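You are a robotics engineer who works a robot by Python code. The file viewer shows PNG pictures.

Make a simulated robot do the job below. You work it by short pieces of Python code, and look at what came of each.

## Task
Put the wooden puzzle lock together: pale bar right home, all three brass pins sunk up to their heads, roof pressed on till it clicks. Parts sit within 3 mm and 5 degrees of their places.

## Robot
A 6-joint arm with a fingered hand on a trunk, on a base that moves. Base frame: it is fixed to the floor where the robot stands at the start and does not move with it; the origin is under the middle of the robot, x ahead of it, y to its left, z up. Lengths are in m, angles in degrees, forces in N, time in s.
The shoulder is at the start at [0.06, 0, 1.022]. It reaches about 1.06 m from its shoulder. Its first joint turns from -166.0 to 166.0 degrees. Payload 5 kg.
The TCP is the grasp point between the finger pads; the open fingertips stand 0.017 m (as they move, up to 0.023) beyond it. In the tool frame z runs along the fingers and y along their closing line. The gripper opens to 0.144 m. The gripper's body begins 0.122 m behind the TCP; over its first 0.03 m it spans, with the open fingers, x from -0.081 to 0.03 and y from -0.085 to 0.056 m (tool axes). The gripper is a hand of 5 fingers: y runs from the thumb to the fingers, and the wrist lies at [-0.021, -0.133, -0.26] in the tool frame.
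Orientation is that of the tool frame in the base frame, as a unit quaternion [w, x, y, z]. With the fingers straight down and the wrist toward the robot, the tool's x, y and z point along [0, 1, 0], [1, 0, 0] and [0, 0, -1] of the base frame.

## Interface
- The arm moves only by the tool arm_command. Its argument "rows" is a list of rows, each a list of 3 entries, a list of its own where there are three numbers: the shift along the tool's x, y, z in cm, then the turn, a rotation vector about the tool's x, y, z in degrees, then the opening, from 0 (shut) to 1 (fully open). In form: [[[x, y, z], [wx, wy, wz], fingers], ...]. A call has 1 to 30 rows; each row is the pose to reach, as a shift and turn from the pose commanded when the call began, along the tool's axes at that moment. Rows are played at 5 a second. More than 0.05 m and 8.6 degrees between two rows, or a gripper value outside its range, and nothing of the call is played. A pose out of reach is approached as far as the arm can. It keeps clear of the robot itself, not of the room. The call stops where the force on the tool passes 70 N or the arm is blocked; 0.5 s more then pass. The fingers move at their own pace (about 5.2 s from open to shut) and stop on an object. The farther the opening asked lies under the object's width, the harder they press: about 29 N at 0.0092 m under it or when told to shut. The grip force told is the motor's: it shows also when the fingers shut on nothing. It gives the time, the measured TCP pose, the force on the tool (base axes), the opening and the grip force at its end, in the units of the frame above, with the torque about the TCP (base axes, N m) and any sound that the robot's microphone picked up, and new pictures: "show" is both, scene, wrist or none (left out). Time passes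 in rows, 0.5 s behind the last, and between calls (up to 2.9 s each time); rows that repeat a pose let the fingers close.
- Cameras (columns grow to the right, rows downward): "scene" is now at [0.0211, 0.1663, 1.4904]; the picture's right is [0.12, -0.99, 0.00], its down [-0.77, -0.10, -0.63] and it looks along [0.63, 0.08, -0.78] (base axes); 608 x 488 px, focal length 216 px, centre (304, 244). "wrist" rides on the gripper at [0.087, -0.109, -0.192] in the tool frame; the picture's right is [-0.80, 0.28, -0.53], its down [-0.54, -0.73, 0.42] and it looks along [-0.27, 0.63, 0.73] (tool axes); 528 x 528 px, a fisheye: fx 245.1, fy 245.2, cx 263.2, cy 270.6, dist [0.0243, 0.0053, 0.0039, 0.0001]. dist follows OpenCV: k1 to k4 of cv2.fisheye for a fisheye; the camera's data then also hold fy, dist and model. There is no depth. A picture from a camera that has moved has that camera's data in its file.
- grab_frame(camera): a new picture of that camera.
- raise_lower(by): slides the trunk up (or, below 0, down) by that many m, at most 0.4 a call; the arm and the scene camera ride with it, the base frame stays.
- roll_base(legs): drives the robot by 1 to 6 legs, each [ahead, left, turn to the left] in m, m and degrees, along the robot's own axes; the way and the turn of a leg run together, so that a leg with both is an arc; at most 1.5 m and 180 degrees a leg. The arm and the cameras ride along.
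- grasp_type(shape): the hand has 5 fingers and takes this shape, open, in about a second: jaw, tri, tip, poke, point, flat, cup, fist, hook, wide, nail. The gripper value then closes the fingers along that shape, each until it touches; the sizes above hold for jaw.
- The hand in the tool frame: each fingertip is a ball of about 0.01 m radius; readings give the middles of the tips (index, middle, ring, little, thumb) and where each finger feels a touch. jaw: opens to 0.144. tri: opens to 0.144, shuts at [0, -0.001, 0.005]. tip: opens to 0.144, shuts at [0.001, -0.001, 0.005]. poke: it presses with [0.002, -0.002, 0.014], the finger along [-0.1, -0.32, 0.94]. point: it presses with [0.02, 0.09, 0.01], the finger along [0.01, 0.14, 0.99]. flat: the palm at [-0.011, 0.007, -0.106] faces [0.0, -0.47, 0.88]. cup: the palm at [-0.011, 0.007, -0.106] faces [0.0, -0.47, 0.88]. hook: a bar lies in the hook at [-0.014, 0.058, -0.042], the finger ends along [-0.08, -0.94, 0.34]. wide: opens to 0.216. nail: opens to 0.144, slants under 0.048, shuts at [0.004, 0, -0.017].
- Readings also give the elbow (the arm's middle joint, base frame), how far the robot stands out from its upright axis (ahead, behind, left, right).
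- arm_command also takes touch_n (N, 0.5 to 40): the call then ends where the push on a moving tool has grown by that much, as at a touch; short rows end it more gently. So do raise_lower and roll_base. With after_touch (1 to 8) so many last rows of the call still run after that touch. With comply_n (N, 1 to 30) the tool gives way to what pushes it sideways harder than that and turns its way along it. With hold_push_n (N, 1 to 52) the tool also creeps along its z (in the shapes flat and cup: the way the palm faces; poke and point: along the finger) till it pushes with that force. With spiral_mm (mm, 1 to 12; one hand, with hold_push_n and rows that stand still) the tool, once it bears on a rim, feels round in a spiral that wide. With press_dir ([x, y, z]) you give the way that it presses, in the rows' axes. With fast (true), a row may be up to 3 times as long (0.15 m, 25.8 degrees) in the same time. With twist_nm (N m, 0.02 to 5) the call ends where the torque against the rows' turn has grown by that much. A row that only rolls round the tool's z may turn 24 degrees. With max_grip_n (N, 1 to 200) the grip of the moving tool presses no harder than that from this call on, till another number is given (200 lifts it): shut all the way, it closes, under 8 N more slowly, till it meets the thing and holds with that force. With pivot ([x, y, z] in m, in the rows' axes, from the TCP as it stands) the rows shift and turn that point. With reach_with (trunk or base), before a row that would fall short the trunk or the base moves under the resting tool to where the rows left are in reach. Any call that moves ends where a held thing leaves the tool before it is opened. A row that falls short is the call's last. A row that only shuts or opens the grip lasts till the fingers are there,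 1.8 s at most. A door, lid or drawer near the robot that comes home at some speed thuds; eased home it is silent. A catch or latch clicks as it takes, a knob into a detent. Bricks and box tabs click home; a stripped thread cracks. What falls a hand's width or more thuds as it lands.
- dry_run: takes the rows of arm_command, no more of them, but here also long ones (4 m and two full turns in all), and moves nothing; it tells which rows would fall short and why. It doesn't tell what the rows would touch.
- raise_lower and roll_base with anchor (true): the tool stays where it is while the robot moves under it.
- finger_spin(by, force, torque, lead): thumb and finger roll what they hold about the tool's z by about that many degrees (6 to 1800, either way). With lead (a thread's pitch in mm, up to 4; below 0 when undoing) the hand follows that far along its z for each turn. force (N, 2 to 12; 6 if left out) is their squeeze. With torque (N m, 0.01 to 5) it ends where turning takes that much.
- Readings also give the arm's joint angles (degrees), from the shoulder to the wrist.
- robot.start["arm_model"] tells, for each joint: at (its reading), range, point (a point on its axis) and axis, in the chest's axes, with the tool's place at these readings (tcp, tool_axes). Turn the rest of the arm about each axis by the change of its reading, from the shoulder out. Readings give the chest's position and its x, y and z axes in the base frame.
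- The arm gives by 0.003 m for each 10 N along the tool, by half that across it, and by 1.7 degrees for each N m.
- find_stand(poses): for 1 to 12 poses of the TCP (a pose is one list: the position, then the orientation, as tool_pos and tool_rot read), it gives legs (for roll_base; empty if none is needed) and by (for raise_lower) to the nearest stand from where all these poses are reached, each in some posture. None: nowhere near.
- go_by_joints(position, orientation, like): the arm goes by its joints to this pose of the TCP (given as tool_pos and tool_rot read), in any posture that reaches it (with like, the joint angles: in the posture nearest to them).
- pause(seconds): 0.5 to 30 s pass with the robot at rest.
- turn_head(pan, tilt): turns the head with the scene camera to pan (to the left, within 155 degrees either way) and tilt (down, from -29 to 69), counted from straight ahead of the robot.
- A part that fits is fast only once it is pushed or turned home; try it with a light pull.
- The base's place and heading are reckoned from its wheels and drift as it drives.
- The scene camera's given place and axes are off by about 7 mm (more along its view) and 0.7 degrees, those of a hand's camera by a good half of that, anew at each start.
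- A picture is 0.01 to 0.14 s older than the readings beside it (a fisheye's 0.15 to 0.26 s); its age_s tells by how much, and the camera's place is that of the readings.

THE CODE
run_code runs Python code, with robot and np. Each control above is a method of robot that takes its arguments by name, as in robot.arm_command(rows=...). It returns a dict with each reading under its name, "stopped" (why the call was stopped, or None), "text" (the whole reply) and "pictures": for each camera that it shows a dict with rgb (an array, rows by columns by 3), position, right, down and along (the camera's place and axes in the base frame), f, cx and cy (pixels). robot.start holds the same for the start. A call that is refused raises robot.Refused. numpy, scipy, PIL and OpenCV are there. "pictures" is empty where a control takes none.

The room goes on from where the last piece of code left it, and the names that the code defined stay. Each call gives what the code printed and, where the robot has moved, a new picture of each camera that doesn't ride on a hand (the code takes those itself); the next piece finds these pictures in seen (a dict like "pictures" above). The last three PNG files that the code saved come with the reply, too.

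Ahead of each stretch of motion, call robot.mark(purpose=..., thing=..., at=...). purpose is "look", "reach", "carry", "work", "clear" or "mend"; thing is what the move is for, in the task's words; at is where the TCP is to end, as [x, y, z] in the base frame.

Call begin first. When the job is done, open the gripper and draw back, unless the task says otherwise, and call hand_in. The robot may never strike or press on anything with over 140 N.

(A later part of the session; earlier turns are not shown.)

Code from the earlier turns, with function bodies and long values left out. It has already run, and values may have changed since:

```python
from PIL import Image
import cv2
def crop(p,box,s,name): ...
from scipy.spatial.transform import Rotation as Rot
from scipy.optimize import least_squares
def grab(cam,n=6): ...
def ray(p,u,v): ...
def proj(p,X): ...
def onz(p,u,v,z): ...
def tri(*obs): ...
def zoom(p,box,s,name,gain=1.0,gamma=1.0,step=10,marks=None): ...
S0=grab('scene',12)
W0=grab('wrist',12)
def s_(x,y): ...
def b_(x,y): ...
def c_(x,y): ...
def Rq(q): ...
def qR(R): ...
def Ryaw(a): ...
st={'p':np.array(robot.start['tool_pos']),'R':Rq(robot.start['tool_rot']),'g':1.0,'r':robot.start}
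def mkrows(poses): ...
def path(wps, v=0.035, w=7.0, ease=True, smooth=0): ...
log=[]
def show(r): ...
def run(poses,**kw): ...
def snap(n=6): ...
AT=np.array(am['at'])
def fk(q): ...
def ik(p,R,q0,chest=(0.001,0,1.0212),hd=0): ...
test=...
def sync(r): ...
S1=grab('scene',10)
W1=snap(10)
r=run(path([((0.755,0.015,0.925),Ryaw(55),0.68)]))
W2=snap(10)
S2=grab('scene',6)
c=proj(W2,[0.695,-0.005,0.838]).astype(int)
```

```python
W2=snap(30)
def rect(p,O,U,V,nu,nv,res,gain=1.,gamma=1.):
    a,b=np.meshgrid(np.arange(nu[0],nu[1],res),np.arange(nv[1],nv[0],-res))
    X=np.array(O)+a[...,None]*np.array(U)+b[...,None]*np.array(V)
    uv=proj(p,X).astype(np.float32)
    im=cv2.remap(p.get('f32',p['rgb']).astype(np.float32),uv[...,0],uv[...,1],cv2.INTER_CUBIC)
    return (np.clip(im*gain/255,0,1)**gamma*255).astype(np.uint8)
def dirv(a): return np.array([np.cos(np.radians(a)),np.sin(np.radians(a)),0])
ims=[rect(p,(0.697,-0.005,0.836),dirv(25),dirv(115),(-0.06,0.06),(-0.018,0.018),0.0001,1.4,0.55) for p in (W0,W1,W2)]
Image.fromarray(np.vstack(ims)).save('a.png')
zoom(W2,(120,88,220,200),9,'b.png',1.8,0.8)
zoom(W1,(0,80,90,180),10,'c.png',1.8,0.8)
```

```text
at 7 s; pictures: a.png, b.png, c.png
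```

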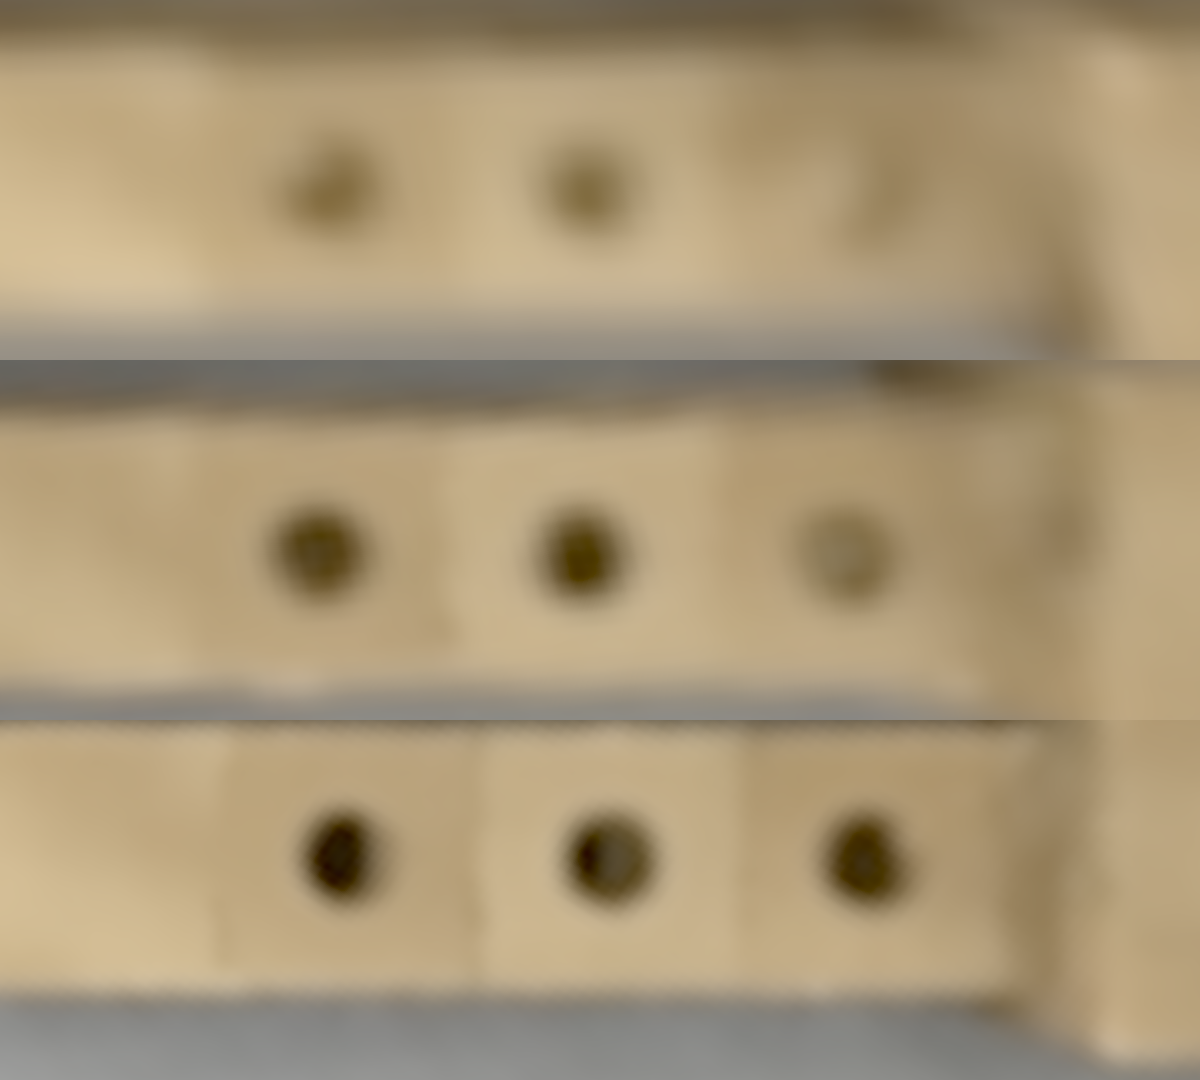

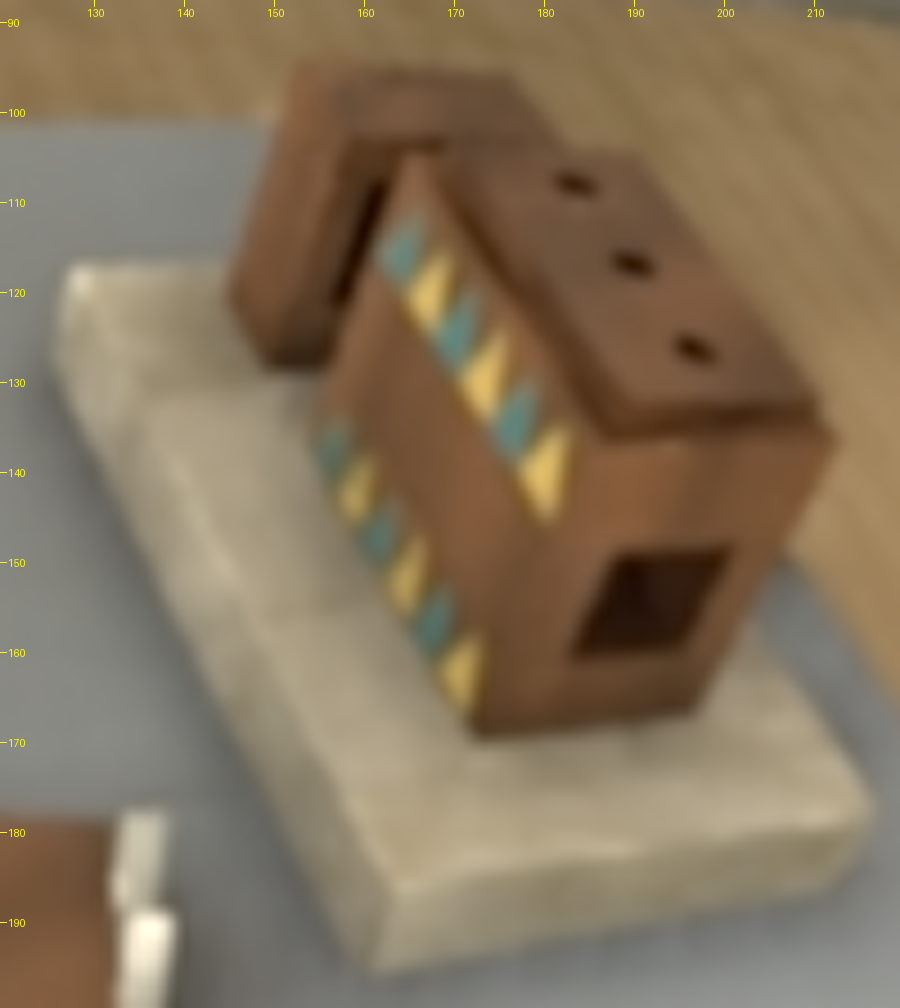

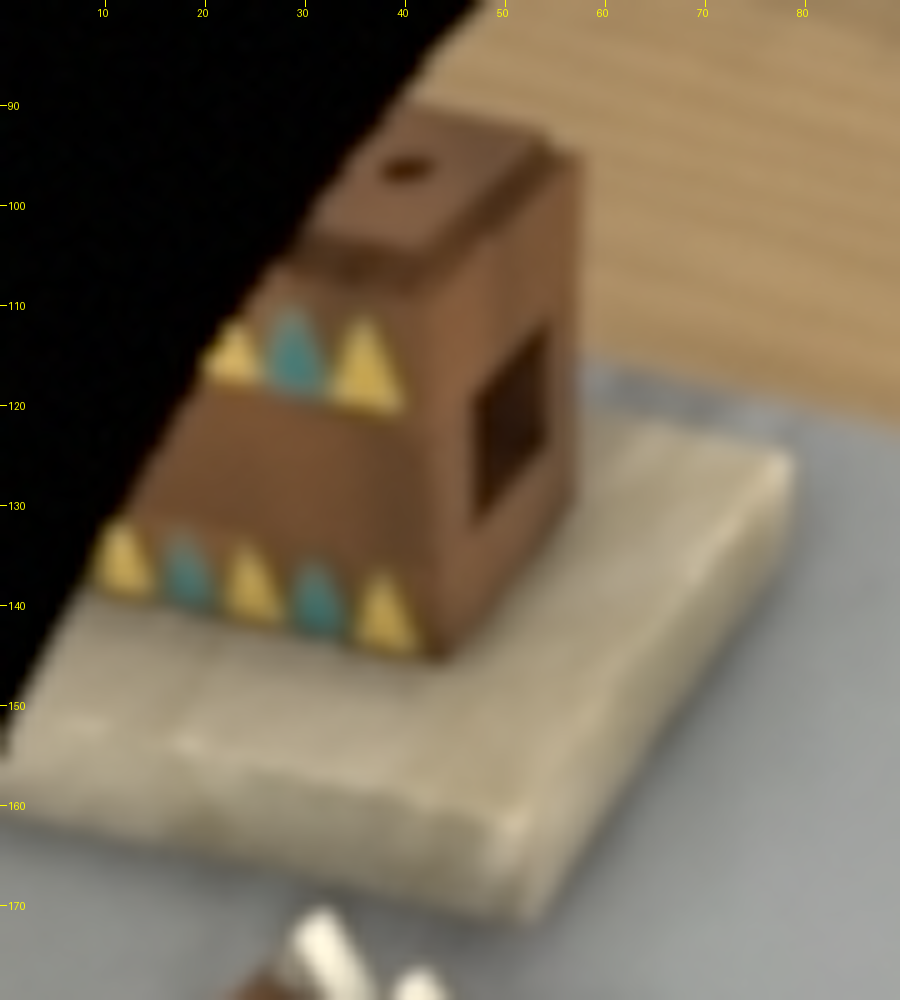

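```python
from scipy.ndimage import gaussian_filter
def rl(a,sig,n):
    a=np.maximum(a,0.5);e=a.copy()
    for i in range(n): e=e*gaussian_filter(a/gaussian_filter(e,(sig,sig,0)),(sig,sig,0))
    return e
def sharp(p,sig=1.0,n=25):
    q=dict(p);q['f32']=rl(p['f32'],sig,n);return q
for c in [(160,372),(179,360),(197,348)]:
    print(c);print(W2['f32'][c[1]-5:c[1]+6,c[0]-5:c[0]+6,0].round().astype(int))
ims=[rect(p,(0.697,-0.005,0.836),dirv(25),dirv(115),(-0.04,0.04),(-0.01,0.01),0.00007,1.4,0.5) for p in (S1,sharp(W1),W2,sharp(W2,0.9,20))]
Image.fromarray(np.vstack(ims)).save('a.png')
print(W2['position'],W1['position'])
```

```text
(160, 372)
[[104 104 102  97  93  92  94  96  98 100 101]
 [104 100  89  74  65  67  75  82  88  96  99]
 [101  89  67  44  31  36  50  65  77  88  96]
 [ 98  77  46  21  11  15  30  50  67  81  93]
 [ 95  69  36  12   8   8  16  36  56  73  88]
 [ 95  69  35  11   8   8  10  24  46  66  84]
 [ 97  76  41  13   7   7   8  17  39  62  82]
 [102  86  56  25  10   7   8  18  39  65  87]
 [104  97  77  52  28  17  18  30  53  77  95]
 [106 104  97  82  65  53  51  59  76  93 103]
 [106 107 106 102  96  90  87  89  97 104 108]]
(179, 360)
[[112 113 111 106 100  96  97 103 109 112 113]
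 [112 110 102  88  74  67  69  80  94 106 112]
 [112 103  84  62  46  40  42  51  71  93 108]
 [109  92  64  38  28  29  30  33  48  75 101]
 [107  84  50  21  18  24  27  28  33  58  92]
 [108  84  47  14  10  19  25  27  29  51  85]
 [112  93  56  19   7  14  23  26  31  54  86]
 [116 104  74  39  16  14  22  28  39  66  96]
 [118 113  96  68  42  31  33  42  58  84 106]
 [119 118 112  96  78  68  68  76  88 103 114]
 [119 119 118 114 107 103 103 107 112 116 118]]
(197, 348)
[[ 95  95  95  93  91  91  92  93  92  91  90]
 [ 95  94  90  84  79  80  86  91  91  90  90]
 [ 95  90  77  62  55  59  72  84  87  88  90]
 [ 93  81  60  39  30  36  52  67  76  82  88]
 [ 91  73  47  25  17  20  30  45  60  74  86]
 [ 91  71  42  21  14  16  19  29  46  65  82]
 [ 93  75  47  23  15  16  16  22  37  59  81]
 [ 97  82  57  31  17  15  16  21  38  63  85]
 [100  92  73  48  27  20  21  32  52  75  94]
 [103 100  91  74  56  48  50  59  75  91 102]
 [103 104 102  97  88  83  84  89  97 103 108]]
[ 0.6234 -0.0242  1.1137] [ 0.4925 -0.0378  1.1401]
at 7 s; pictures: a.png
```

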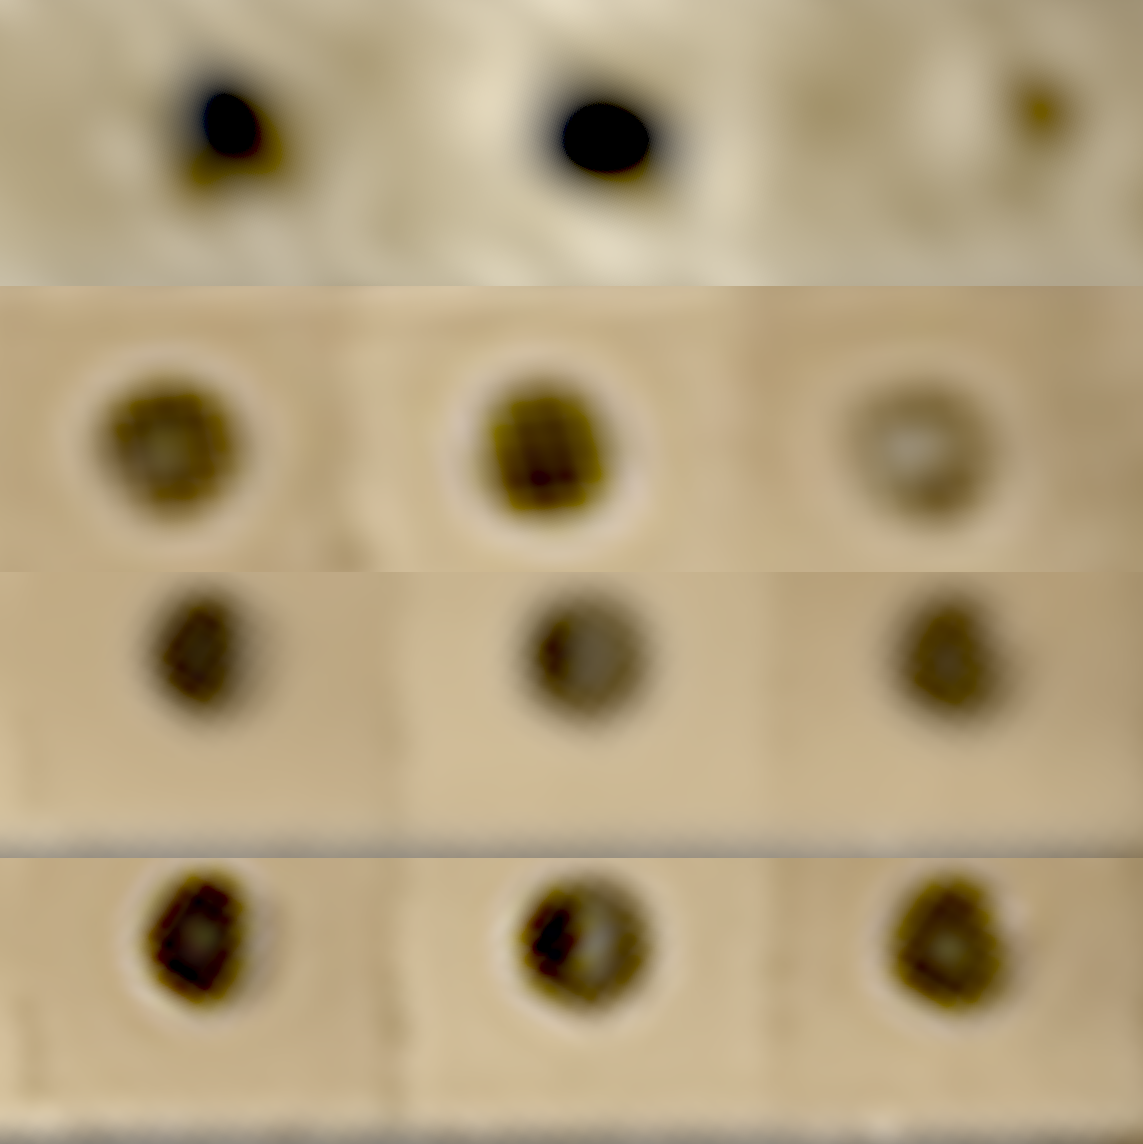

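```python
zoom(W1,(135,190,215,315),9,'a.png',1.4,0.9)
zoom(S1,(220,180,380,265),8,'b.png',1.5,0.9)
zoom(W2,(40,165,160,320),7,'c.png',1.6,0.9)
```

```text
at 7 s; pictures: a.png, b.png, c.png
```

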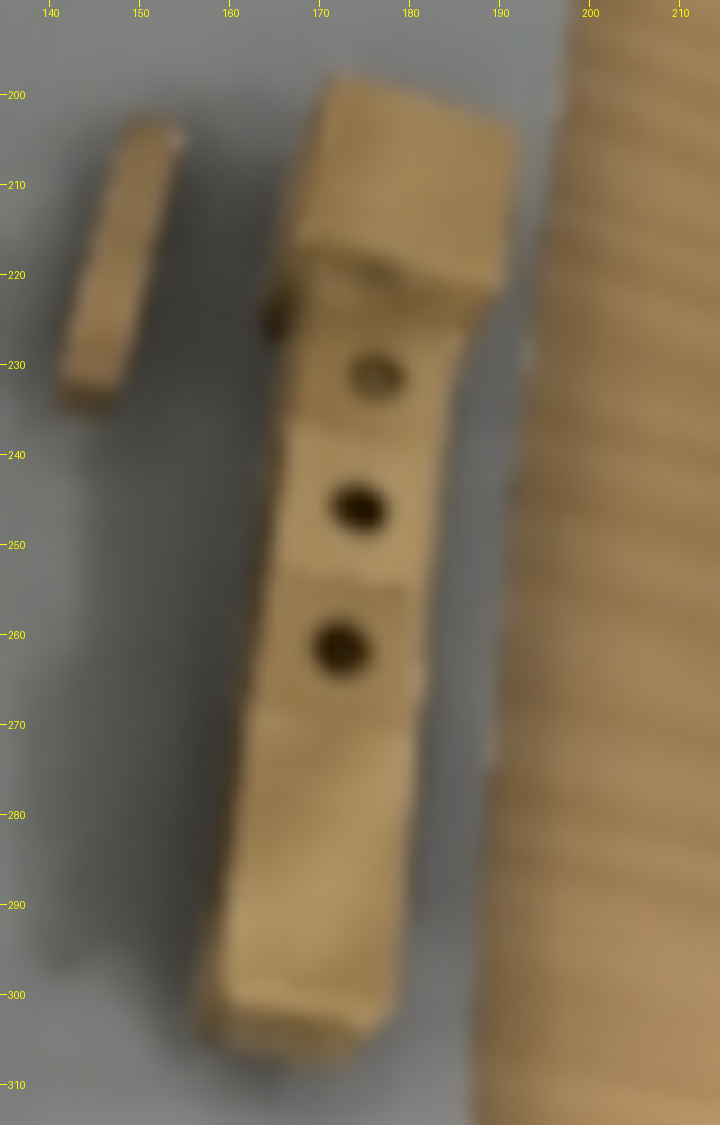

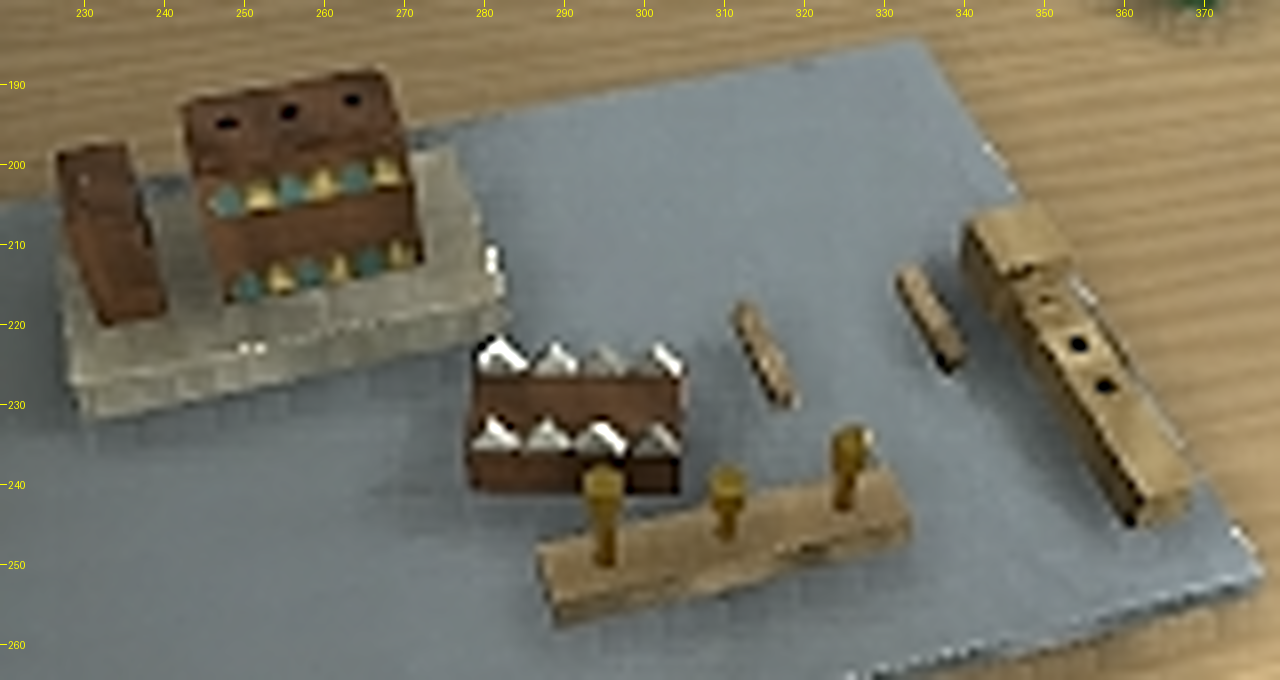

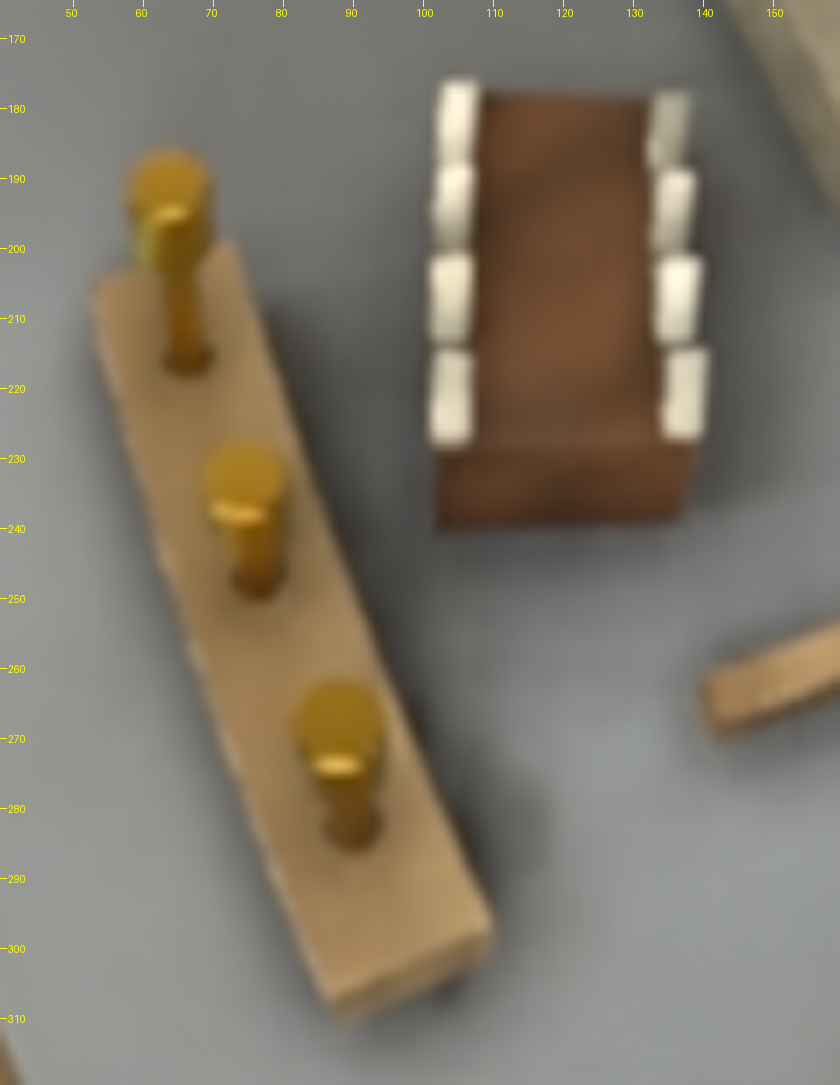

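```python
def Z(p,x0,y0,s): return lambda x,y:(p,x0+x/s-.5,y0+y/s-.5)
a1=Z(W1,135,190,9); 
c=proj(W2,[0.695,-0.005,0.838]).astype(int); a2=Z(W2,c[0]-90,c[1]-80,6)
for k,v in {'kBL':(a1(333,68),a2(832,170)),'kBR':(a1(522,125),a2(931,320)),'kFR':(a1(503,292),a2(796,421)),'kFL':(a1(298,238),a2(692,262)),
 'bh1':(a1(377,377),a2(652,397)),'bh2':(a1(358,508),a2(546,464)),'bh3':(a1(341,649),a2(432,536)),'tipL':(a1(218,1000),a2(118,640)),'tipR':(a1(396,1018),a2(205,775))}.items(): print(k,*tri(*v))
```

```text
kBL [0.7611 0.047  0.8496] [0.0032, 0.0032]
kBR [0.7805 0.0146 0.844 ] [0.0028, 0.0028]
kFR [ 0.7466 -0.002   0.8416] [0.0028, 0.0028]
kFL [0.7297 0.0317 0.8436] [0.0029, 0.0029]
bh1 [0.7189 0.0067 0.8378] [0.0029, 0.0029]
bh2 [ 0.6964 -0.0038  0.8355] [0.0031, 0.0031]
bh3 [ 0.6727 -0.0147  0.8348] [0.0032, 0.0032]
tipL [ 0.6137 -0.0278  0.8302] [0.0034, 0.0034]
tipR [ 0.6254 -0.0521  0.8326] [0.003, 0.003]
at 7 s; pictures: none, as the robot has not moved
```

```python
robot.mark(purpose='reach',thing='pale bar',at=[0.7545,0.023,0.88])
r=run(path([((0.7545,0.023,0.88),Ryaw(115),0.45)]))
W3=snap(16)
zoom(W3,(0,0,528,528),2,'b.png',1.3,0.9,step=50)
zoom(W3,(120,270,300,400),6,'c.png',1.3,0.9)
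```

```text
t 10.4 stop None pos [0.7538, 0.0223, 0.8806] ypr [114.96  -0.14   0.09] F [0.2, -0.6, 0.0] T [0.02, 0.03, 0.03] w 0.0642 gf 0.1
  tips [[0.0115, 0.042, 0.0057], [-0.0123, 0.0419, 0.0057], [-0.0348, -0.0099, -0.0794], [-0.0515, -0.0122, -0.087], [0.0003, -0.0444, 0.004]] J [2.7, 35.9, 0.0, 64.2, -8.8, 120.9, -159.8]
   joints allow a turn about the tool's z of [100.0, -10.0]
at 10 s; pictures: scene, b.png, c.png
```

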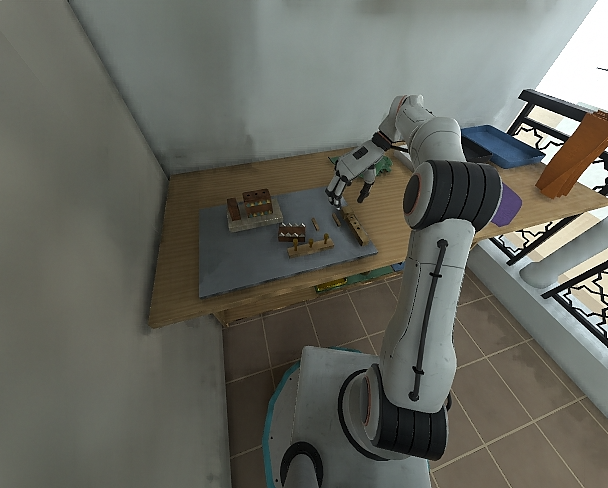

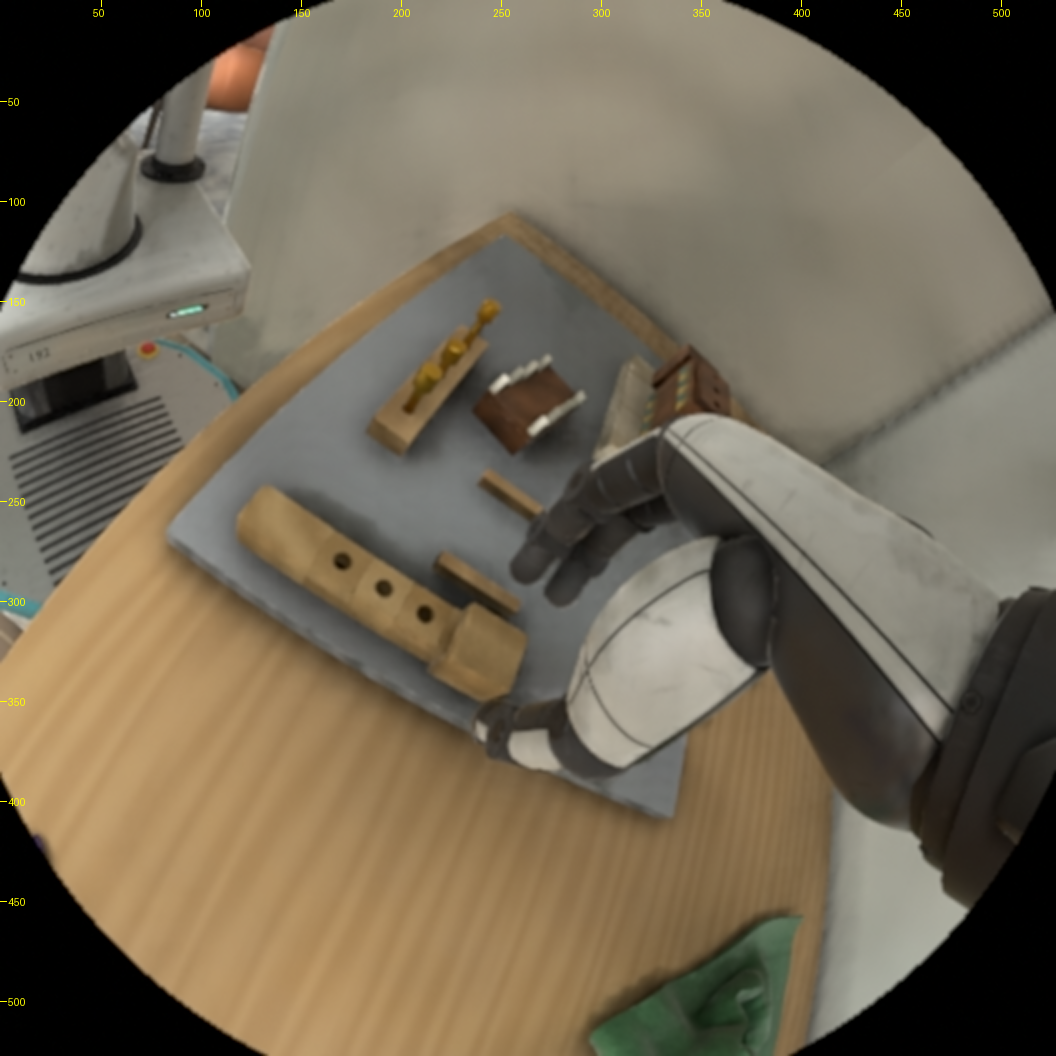

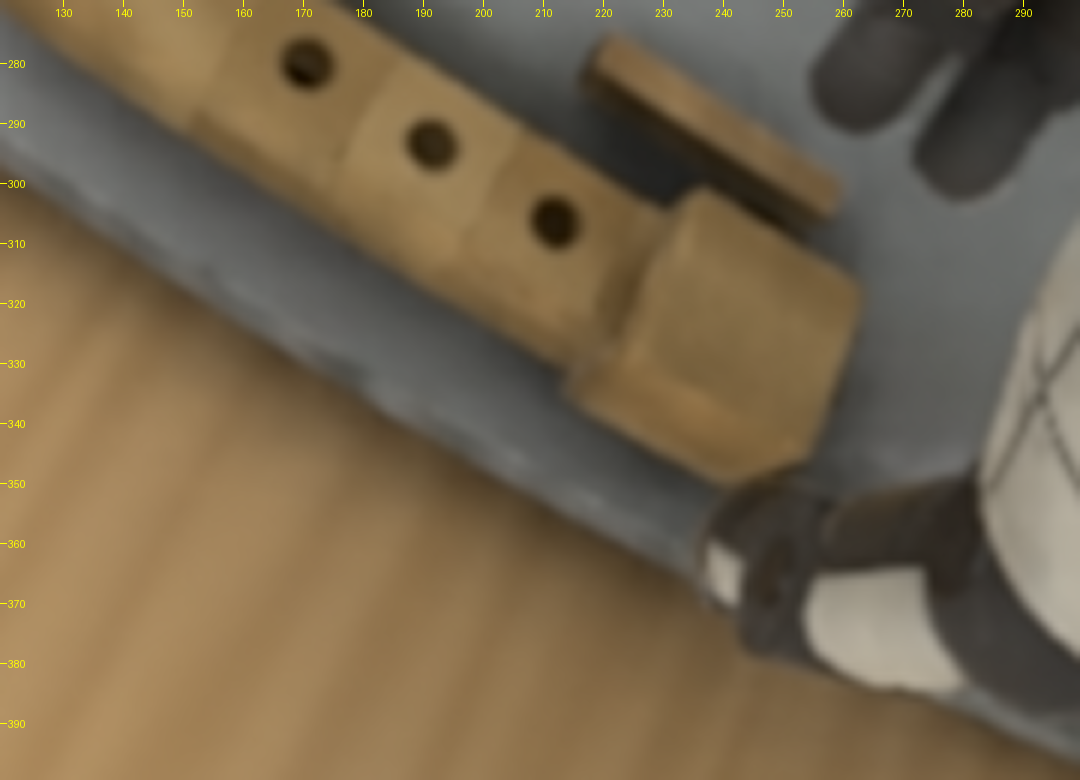

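```python
zoom(W3,(175,105,375,245),6,'a.png',1.6,0.9)
zoom(W3,(75,230,305,385),5,'b.png',1.4,0.9,marks=proj(W3,W3['tp']+W3['tR'].apply(W3['tips'])))
zoom(W1,(0,160,120,290),8,'c.png',1.5,0.9)
for W in (W0,W1,W2,W3):
    Ri=W['tR'].inv();print(Ri.apply(W['position']-W['tp']),Ri.apply(W['right']),Ri.apply(W['along']))
    Ri=W['cR'].inv();print('  c',Ri.apply(W['position']-W['cp']),Ri.apply(W['right']),Ri.apply(W['along']))
for S in (S0,S1,S2): print(S['position'],S['along'],S['right'])
```

```text
[ 0.0866 -0.1082 -0.1897] [-0.7981  0.2841 -0.5312] [-0.2648  0.6266  0.733 ]
  c [ 0.0866 -0.1082 -0.1897] [-0.7981  0.2841 -0.5312] [-0.2648  0.6266  0.733 ]
[ 0.0867 -0.1097 -0.191 ] [-0.7976  0.2831 -0.5327] [-0.2667  0.6266  0.7323]
  c [ 0.0867 -0.1097 -0.191 ] [-0.7976  0.2831 -0.5327] [-0.2667  0.6266  0.7323]
[ 0.0857 -0.1075 -0.19  ] [-0.7963  0.2844 -0.5339] [-0.2658  0.6282  0.7312]
  c [ 0.0853 -0.1076 -0.1887] [-0.7981  0.2823 -0.5323] [-0.2638  0.6304  0.73  ]
[ 0.087  -0.1102 -0.1901] [-0.7968  0.2848 -0.5327] [-0.2664  0.626   0.7329]
  c [ 0.0877 -0.1109 -0.1906] [-0.7978  0.2829 -0.5322] [-0.2657  0.6276  0.7318]
[0.0211 0.1663 1.4904] [ 0.6268  0.0779 -0.7752] [ 0.1237 -0.9923  0.0003]
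[0.1397 0.106  1.3805] [ 0.6269  0.078  -0.7752] [ 0.1238 -0.9923  0.0003]
[0.1409 0.1061 1.3805] [ 0.6262  0.0779 -0.7758] [ 0.1238 -0.9923  0.0003]
at 10 s; pictures: a.png, b.png, c.png
```

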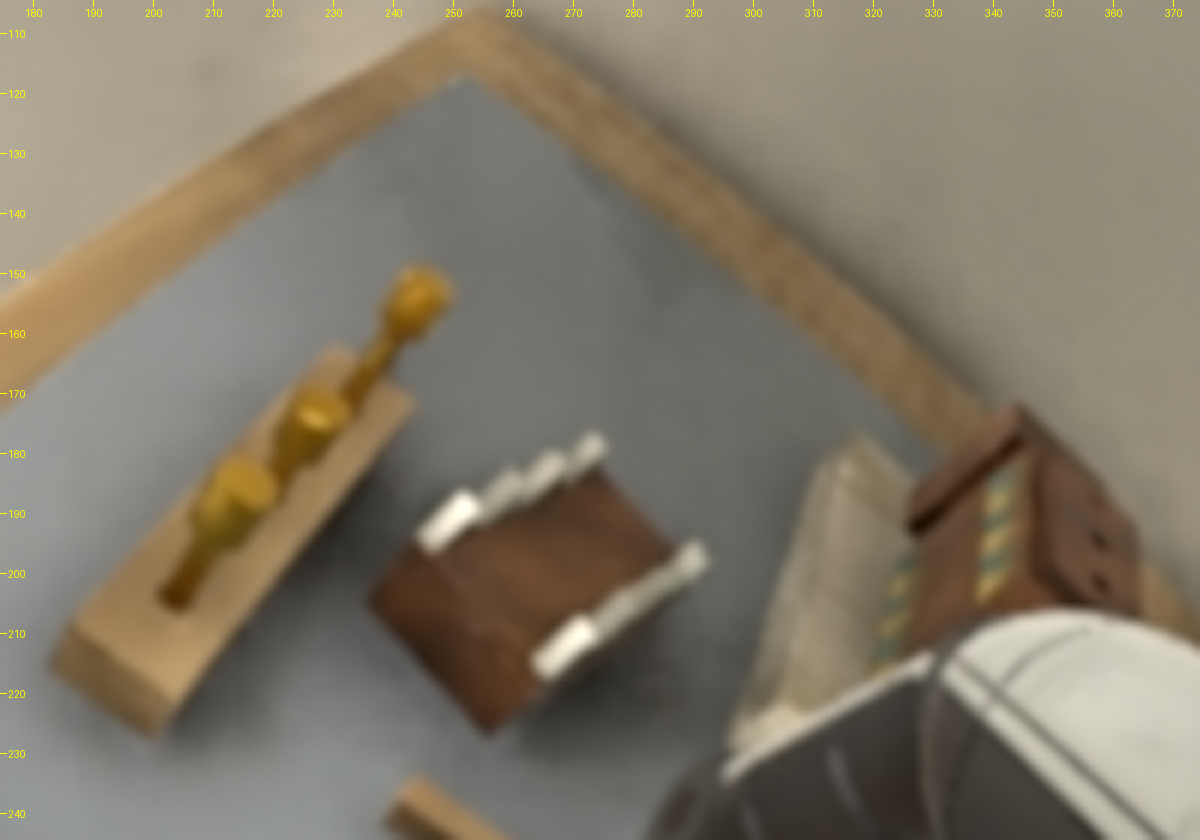

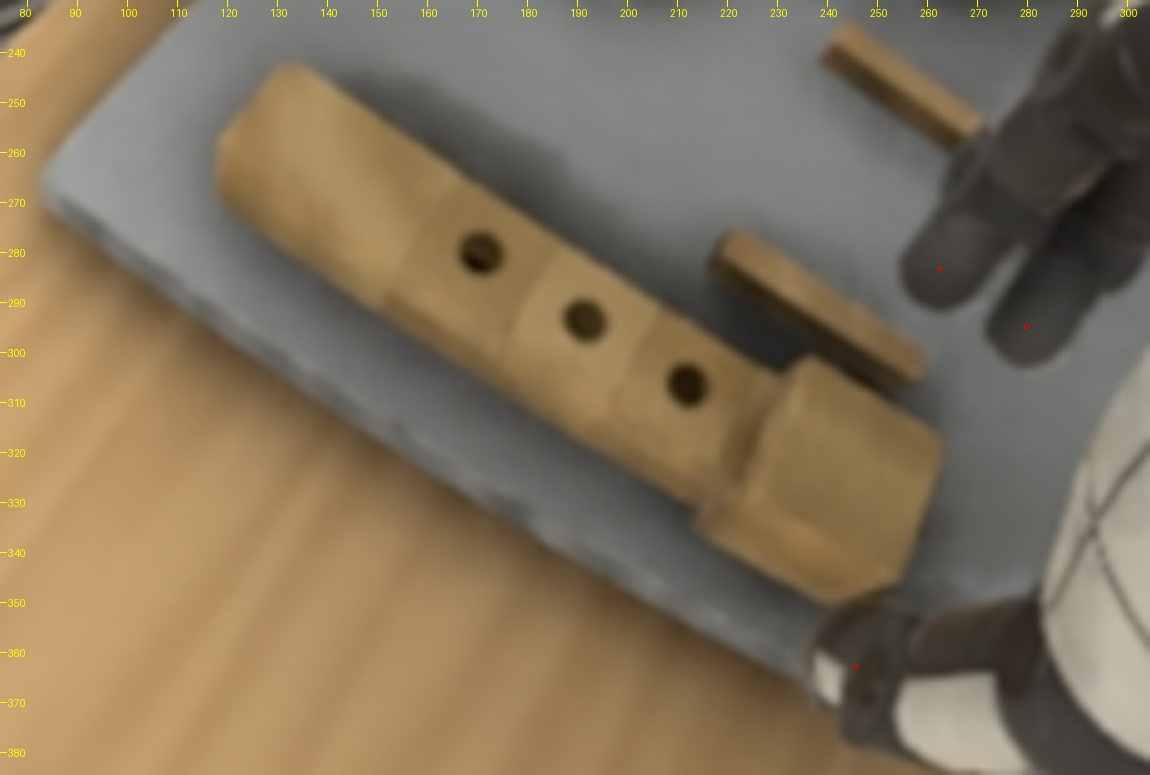

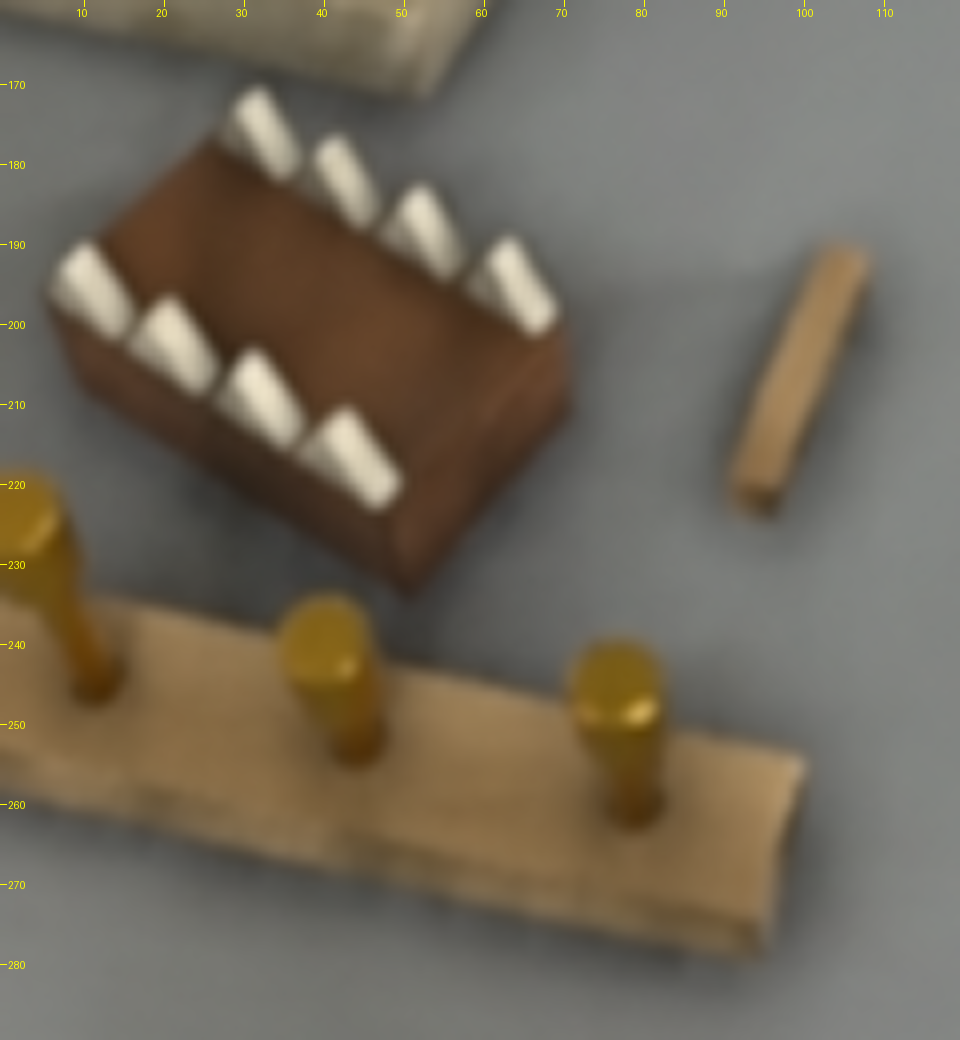

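```python
def blob(p,u,v,r=5,sign=-1):
    a=p['f32'][...,:2].mean(-1)
    for it in range(4):
        ui,vi=int(round(u)),int(round(v));R=int(r+3)
        yy,xx=np.mgrid[vi-R:vi+R+1,ui-R:ui+R+1];pa=a[yy,xx];d=np.hypot(xx-u,yy-v)
        ring=(d>r)&(d<r+1.6);bg=np.median(pa[ring])
        w=sign*(pa-bg)*(d<=r);m=w.max();w=np.clip(w/m-0.15,0,0.4)
        u=(w*xx).sum()/w.sum();v=(w*yy).sum()/w.sum()
    return p,u,v
for n,p in dict(W0=W0,W1=W1,W2=W2,W3=W3,S0=S0,S1=S1).items(): p['name']=n
s1=Z(S1,220,180,8);l2=Z(W2,120,88,9);l1=Z(W1,0,80,10);r2=Z(W2,40,165,7);r1=Z(W1,0,160,8);r3=Z(W3,175,105,6);a3=Z(W3,75,230,5)
OB={}
def add(k,sig,*obs):
    for o in obs: OB.setdefault(k,[]).append((*o,sig))
add('bh1',.4,blob(*a1(377,377)),blob(*a2(652,397),6),blob(*a3(688,385),6))
add('bh2',.3,blob(*a1(358,508)),blob(*a2(546,464),6),blob(*a3(585,320),6),blob(*c_(969,461),3.5),blob(*s_(1026,340),1.8),blob(*s1(1079,344),2))
add('bh3',.3,blob(*a1(341,649)),blob(*a2(432,536),6),blob(*a3(481,253),6),blob(*c_(966,535),3.5),blob(*s_(1053,380),1.8),blob(*s1(1105,386),2))
add('h1',.3,blob(*b_(554,165),3),blob(*l2(574,184),3),blob(*r3(1099,541),3),blob(*s_(240,135),1.8),blob(*s1(227,123),2))
add('h2',.3,blob(*b_(669,193),3),blob(*l2(632,264),3),blob(*r3(1100,583),2.5),blob(*s_(297,124),1.8),blob(*s1(289,112),2))
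add('h3',.3,blob(*b_(786,223),3),blob(*l2(694,350),3),blob(*l1(405,169),3.5),blob(*s_(351,113),1.8),blob(*s1(352,100),2))
add('y6',.5,b_(765,385),l2(541,482),l1(366,380),s1(386,173),s_(385,183))
add('y4',.5,b_(645,355),l2(485,385),s1(323,185),s_(327,193))
add('y2',.5,b_(527,325),l2(431,295),s1(260,198),s_(269,206))
add('yb6',.6,b_(742,553),l2(460,680),l1(385,622))
add('pinR',.6,c_(548,455),r2(340,722),r1(617,683),r3(248,482),s1(849,438))
add('pinM',.6,c_(357,425),r2(245,478),r1(324,638),r3(324,409),s1(728,478))
add('pinL',.6,c_(167,346),r2(168,182),r3(427,283),s1(603,477))
add('rackFR',.7,r2(328,997),r1(765,925),r3(74,620))
add('rackBR',.7,r2(494,922),r1(808,762),r3(174,695),c_(622,497))
add('rackBL',.7,r2(231,238),r3(417,400),c_(93,378))
add('rackFL',.7,r2(91,285),r3(336,341))
add('roofFRb',.7,r2(434,535),r1(410,600),r3(364,601),c_(345,392),s1(681,495))
add('roofBRb',.7,r2(683,523),r1(574,405),r3(488,741))
add('matFR',.8,a2(106,945),a3(39,186),(W1,185.5,333.5),(W0,221.5,309.5),s1(1265,572))
add('kBL',.8,a1(333,68),a2(832,170),a3(947,437))
add('kBR',.8,a1(522,125),a2(931,320))
add('kFR',1,a1(503,292),a2(796,421),a3(745,500))
add('kFL',1,a1(298,238),a2(692,262),a3(803,352))
add('st2a',.7,a1(90,385),a2(497,222),a3(728,240))
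add('st2b',.7,a1(160,122),a2(720,100),a3(920,365))
add('plFR',.8,l2(372,978),l1(530,926),b_(872,787))
VIEWS={p['name']:p for p in (W0,W1,W2,W3,S0,S1)}
def adj(p,m,e=np.zeros(6),b=np.zeros(3)):
    M=np.array([p['right'],p['down'],p['along']]).T
    U,_,Vt=np.linalg.svd(M);M=U@Vt
    pos=p['position']+M@m[:3]+e[:3];M=Rot.from_rotvec(e[3:]).as_matrix()@M@Rot.from_rotvec(m[3:]).as_matrix()
    Rb=Rot.from_rotvec([0,0,b[2]]).as_matrix();pos=Rb@pos+[b[0],b[1],0];M=Rb@M
    q=dict(p);q.update(position=pos,right=M[:,0],down=M[:,1],along=M[:,2]);return q
TIPOB=[(W3,0,*a3(940,271)[1:]),(W3,1,*a3(1027,329)[1:])]
def bundle(verbose=True):
    global MW,MS,CV,X3
    ks=list(OB);vs=list(VIEWS)
    x0=np.r_[np.zeros(15+6*len(vs)),np.concatenate([tri(*[o[:3] for o in OB[k]])[0] for k in ks])]
    def unpack(x):
        cv={n:adj(VIEWS[n],x[:6] if n[0]=='W' else x[6:12],x[15+6*i:21+6*i],x[12:15] if n in('W0','S0') else np.zeros(3)) for i,n in enumerate(vs)}
        return cv,x[15+6*len(vs):].reshape(-1,3)
    d=np.radians(1)
    def f(x):
        cv,X=unpack(x)
        r=[x[:6]/([.003]*3+[.4*d]*3),x[6:12]/([.006]*3+[.7*d]*3),x[12:15]/[.004,.004,.4*d],x[15:15+6*len(vs)]/np.tile([.0007]*3+[.1*d]*3,len(vs))]
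        for p,i,u,v in TIPOB: r.append((proj(cv[p['name']],p['tp']+p['tR'].apply(p['tips'][i]))-[u,v])/1.2)
        for k,Xk in zip(ks,X):
            for p,u,v,s in OB[k]: r.append((proj(cv[p['name']],Xk)-[u,v])/s)
        return np.concatenate(r)
    s=least_squares(f,x0,x_scale=.001,loss='soft_l1',f_scale=1.5)
    CV,X=unpack(s.x);MW=s.x[:6];MS=s.x[6:12];X3=dict(zip(ks,X))
    C=np.sqrt(np.diag(np.linalg.inv(s.jac.T@s.jac)))
    print('MW',MW[:3],np.degrees(MW[3:]),'sd',C[:3],'MS',MS[:3],np.degrees(MS[3:]),'base',s.x[12:15],'cost',s.cost,len(s.fun)-len(s.x))
    for i,n in enumerate(vs): print(n,s.x[15+6*i:18+6*i],np.degrees(s.x[18+6*i:21+6*i]))
    if verbose:
      for k,c in zip(ks,C[15+6*len(vs):].reshape(-1,3)): print(k,X3[k],c,[(p['name'],round(float(np.linalg.norm(proj(CV[p['name']],X3[k])-[u,v])),1)) for p,u,v,s in OB[k]])
bundle()
```

```text
MW [-0.0033 -0.0029 -0.006 ] [-0.4729  0.4498 -0.3067] sd [0.0012 0.0014 0.0019] MS [0.0036 0.0015 0.0014] [-0.1522  0.0734 -0.7672] base [-0.0006 -0.0017  0.0034] cost 66.03064290089995 133
W0 [ 0.    -0.     0.001] [ 0.0294 -0.0847  0.0207]
W1 [0.0005 0.0007 0.    ] [ 0.0153 -0.0448 -0.016 ]
W2 [-0.0004 -0.0011 -0.0006] [-0.1737  0.1536 -0.1648]
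W3 [ 0.      0.0003 -0.0001] [ 0.0744 -0.0938  0.1282]
S0 [-0.     -0.      0.0001] [ 0.0016 -0.0026 -0.0057]
S1 [ 0.     -0.     -0.0001] [-0.0111  0.0045  0.0146]
bh1 [0.7125 0.0055 0.8453] [0.0008 0.001  0.0022] [('W1', 0.3), ('W2', 0.4), ('W3', 0.1)]
bh2 [ 0.6894 -0.005   0.8445] [0.0007 0.0009 0.0021] [('W1', 0.1), ('W2', 0.1), ('W3', 0.1), ('W0', 0.2), ('S0', 0.1), ('S1', 0.0)]
bh3 [ 0.666  -0.0158  0.8445] [0.0008 0.0009 0.0021] [('W1', 0.0), ('W2', 0.2), ('W3', 0.1), ('W0', 0.2), ('S0', 0.1), ('S1', 0.2)]
h1 [0.6994 0.3645 0.9128] [0.0024 0.0025 0.0025] [('W0', 0.1), ('W2', 0.8), ('W3', 2.1), ('S0', 0.3), ('S1', 0.1)]
h2 [0.7105 0.3416 0.9124] [0.0024 0.0024 0.0025] [('W0', 0.2), ('W2', 0.9), ('W3', 3.0), ('S0', 0.1), ('S1', 0.1)]
h3 [0.7196 0.3153 0.9149] [0.0021 0.0022 0.0023] [('W0', 0.2), ('W2', 0.1), ('W1', 0.1), ('S0', 0.3), ('S1', 0.0)]
y6 [0.6993 0.2978 0.893 ] [0.0021 0.0023 0.0025] [('W0', 0.3), ('W2', 0.6), ('W1', 0.3), ('S1', 0.3), ('S0', 0.0)]
y4 [0.6889 0.323  0.8924] [0.0022 0.0024 0.0025] [('W0', 0.1), ('W2', 0.1), ('S1', 0.2), ('S0', 0.1)]
y2 [0.6778 0.3476 0.8926] [0.0023 0.0025 0.0026] [('W0', 0.2), ('W2', 0.2), ('S1', 0.1), ('S0', 0.2)]
yb6 [0.6995 0.2981 0.8451] [0.0024 0.0031 0.0033] [('W0', 0.1), ('W2', 0.4), ('W1', 0.3)]
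pinR [0.5938 0.0897 0.8746] [0.0011 0.0011 0.0021] [('W0', 0.5), ('W2', 0.9), ('W1', 0.3), ('W3', 0.7), ('S1', 0.3)]
pinM [0.574  0.1348 0.8665] [0.0012 0.0013 0.0021] [('W0', 0.3), ('W2', 0.6), ('W1', 0.1), ('W3', 0.6), ('S1', 0.2)]
pinL [0.5532 0.1799 0.8826] [0.0016 0.0016 0.0022] [('W0', 0.3), ('W2', 1.2), ('W3', 1.1), ('S1', 0.3)]
rackFR [0.5907 0.0603 0.837 ] [0.0011 0.0013 0.0026] [('W2', 0.3), ('W1', 1.2), ('W3', 0.6)]
rackBR [0.6171 0.0717 0.8373] [0.0011 0.0013 0.0024] [('W2', 1.4), ('W1', 0.8), ('W3', 0.8), ('W0', 0.3)]
rackBL [0.5563 0.2086 0.835 ] [0.0017 0.0021 0.0027] [('W2', 1.0), ('W3', 0.7), ('W0', 0.3)]
rackFL [0.5333 0.1904 0.8406] [0.0025 0.0038 0.0043] [('W2', 0.5), ('W3', 0.7)]
roofFRb [0.604  0.1561 0.8185] [0.0013 0.0016 0.0026] [('W2', 0.9), ('W1', 0.2), ('W3', 0.7), ('W0', 0.5), ('S1', 0.6)]
roofBRb [0.6532 0.1605 0.82  ] [0.0013 0.0021 0.0029] [('W2', 0.5), ('W1', 0.4), ('W3', 0.3)]
matFR [ 0.5967 -0.0836  0.8156] [0.0013 0.0012 0.0026] [('W2', 1.2), ('W3', 0.6), ('W1', 0.3), ('W0', 0.5), ('S1', 0.5)]
kBL [0.7564 0.0458 0.8532] [0.0012 0.0016 0.0027] [('W1', 0.2), ('W2', 0.1), ('W3', 0.1)]
kBR [0.774  0.0129 0.85  ] [0.0044 0.0017 0.0064] [('W1', 0.2), ('W2', 0.2)]
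kFR [ 0.7383 -0.0035  0.8514] [0.0013 0.0014 0.003 ] [('W1', 0.3), ('W2', 0.3), ('W3', 0.1)]
kFL [0.7218 0.0294 0.8524] [0.0012 0.0015 0.0029] [('W1', 0.3), ('W2', 0.5), ('W3', 0.4)]
st2a [0.6898 0.0451 0.8306] [0.0009 0.0013 0.0027] [('W1', 0.5), ('W2', 0.6), ('W3', 0.3)]
st2b [0.7424 0.0684 0.8322] [0.0012 0.0016 0.0028] [('W1', 0.6), ('W2', 0.7), ('W3', 0.2)]
plFR [0.6902 0.2473 0.8151] [0.0025 0.0034 0.0043] [('W2', 0.3), ('W1', 0.6), ('W0', 0.4)]
at 10 s; pictures: none, as the robot has not moved
```

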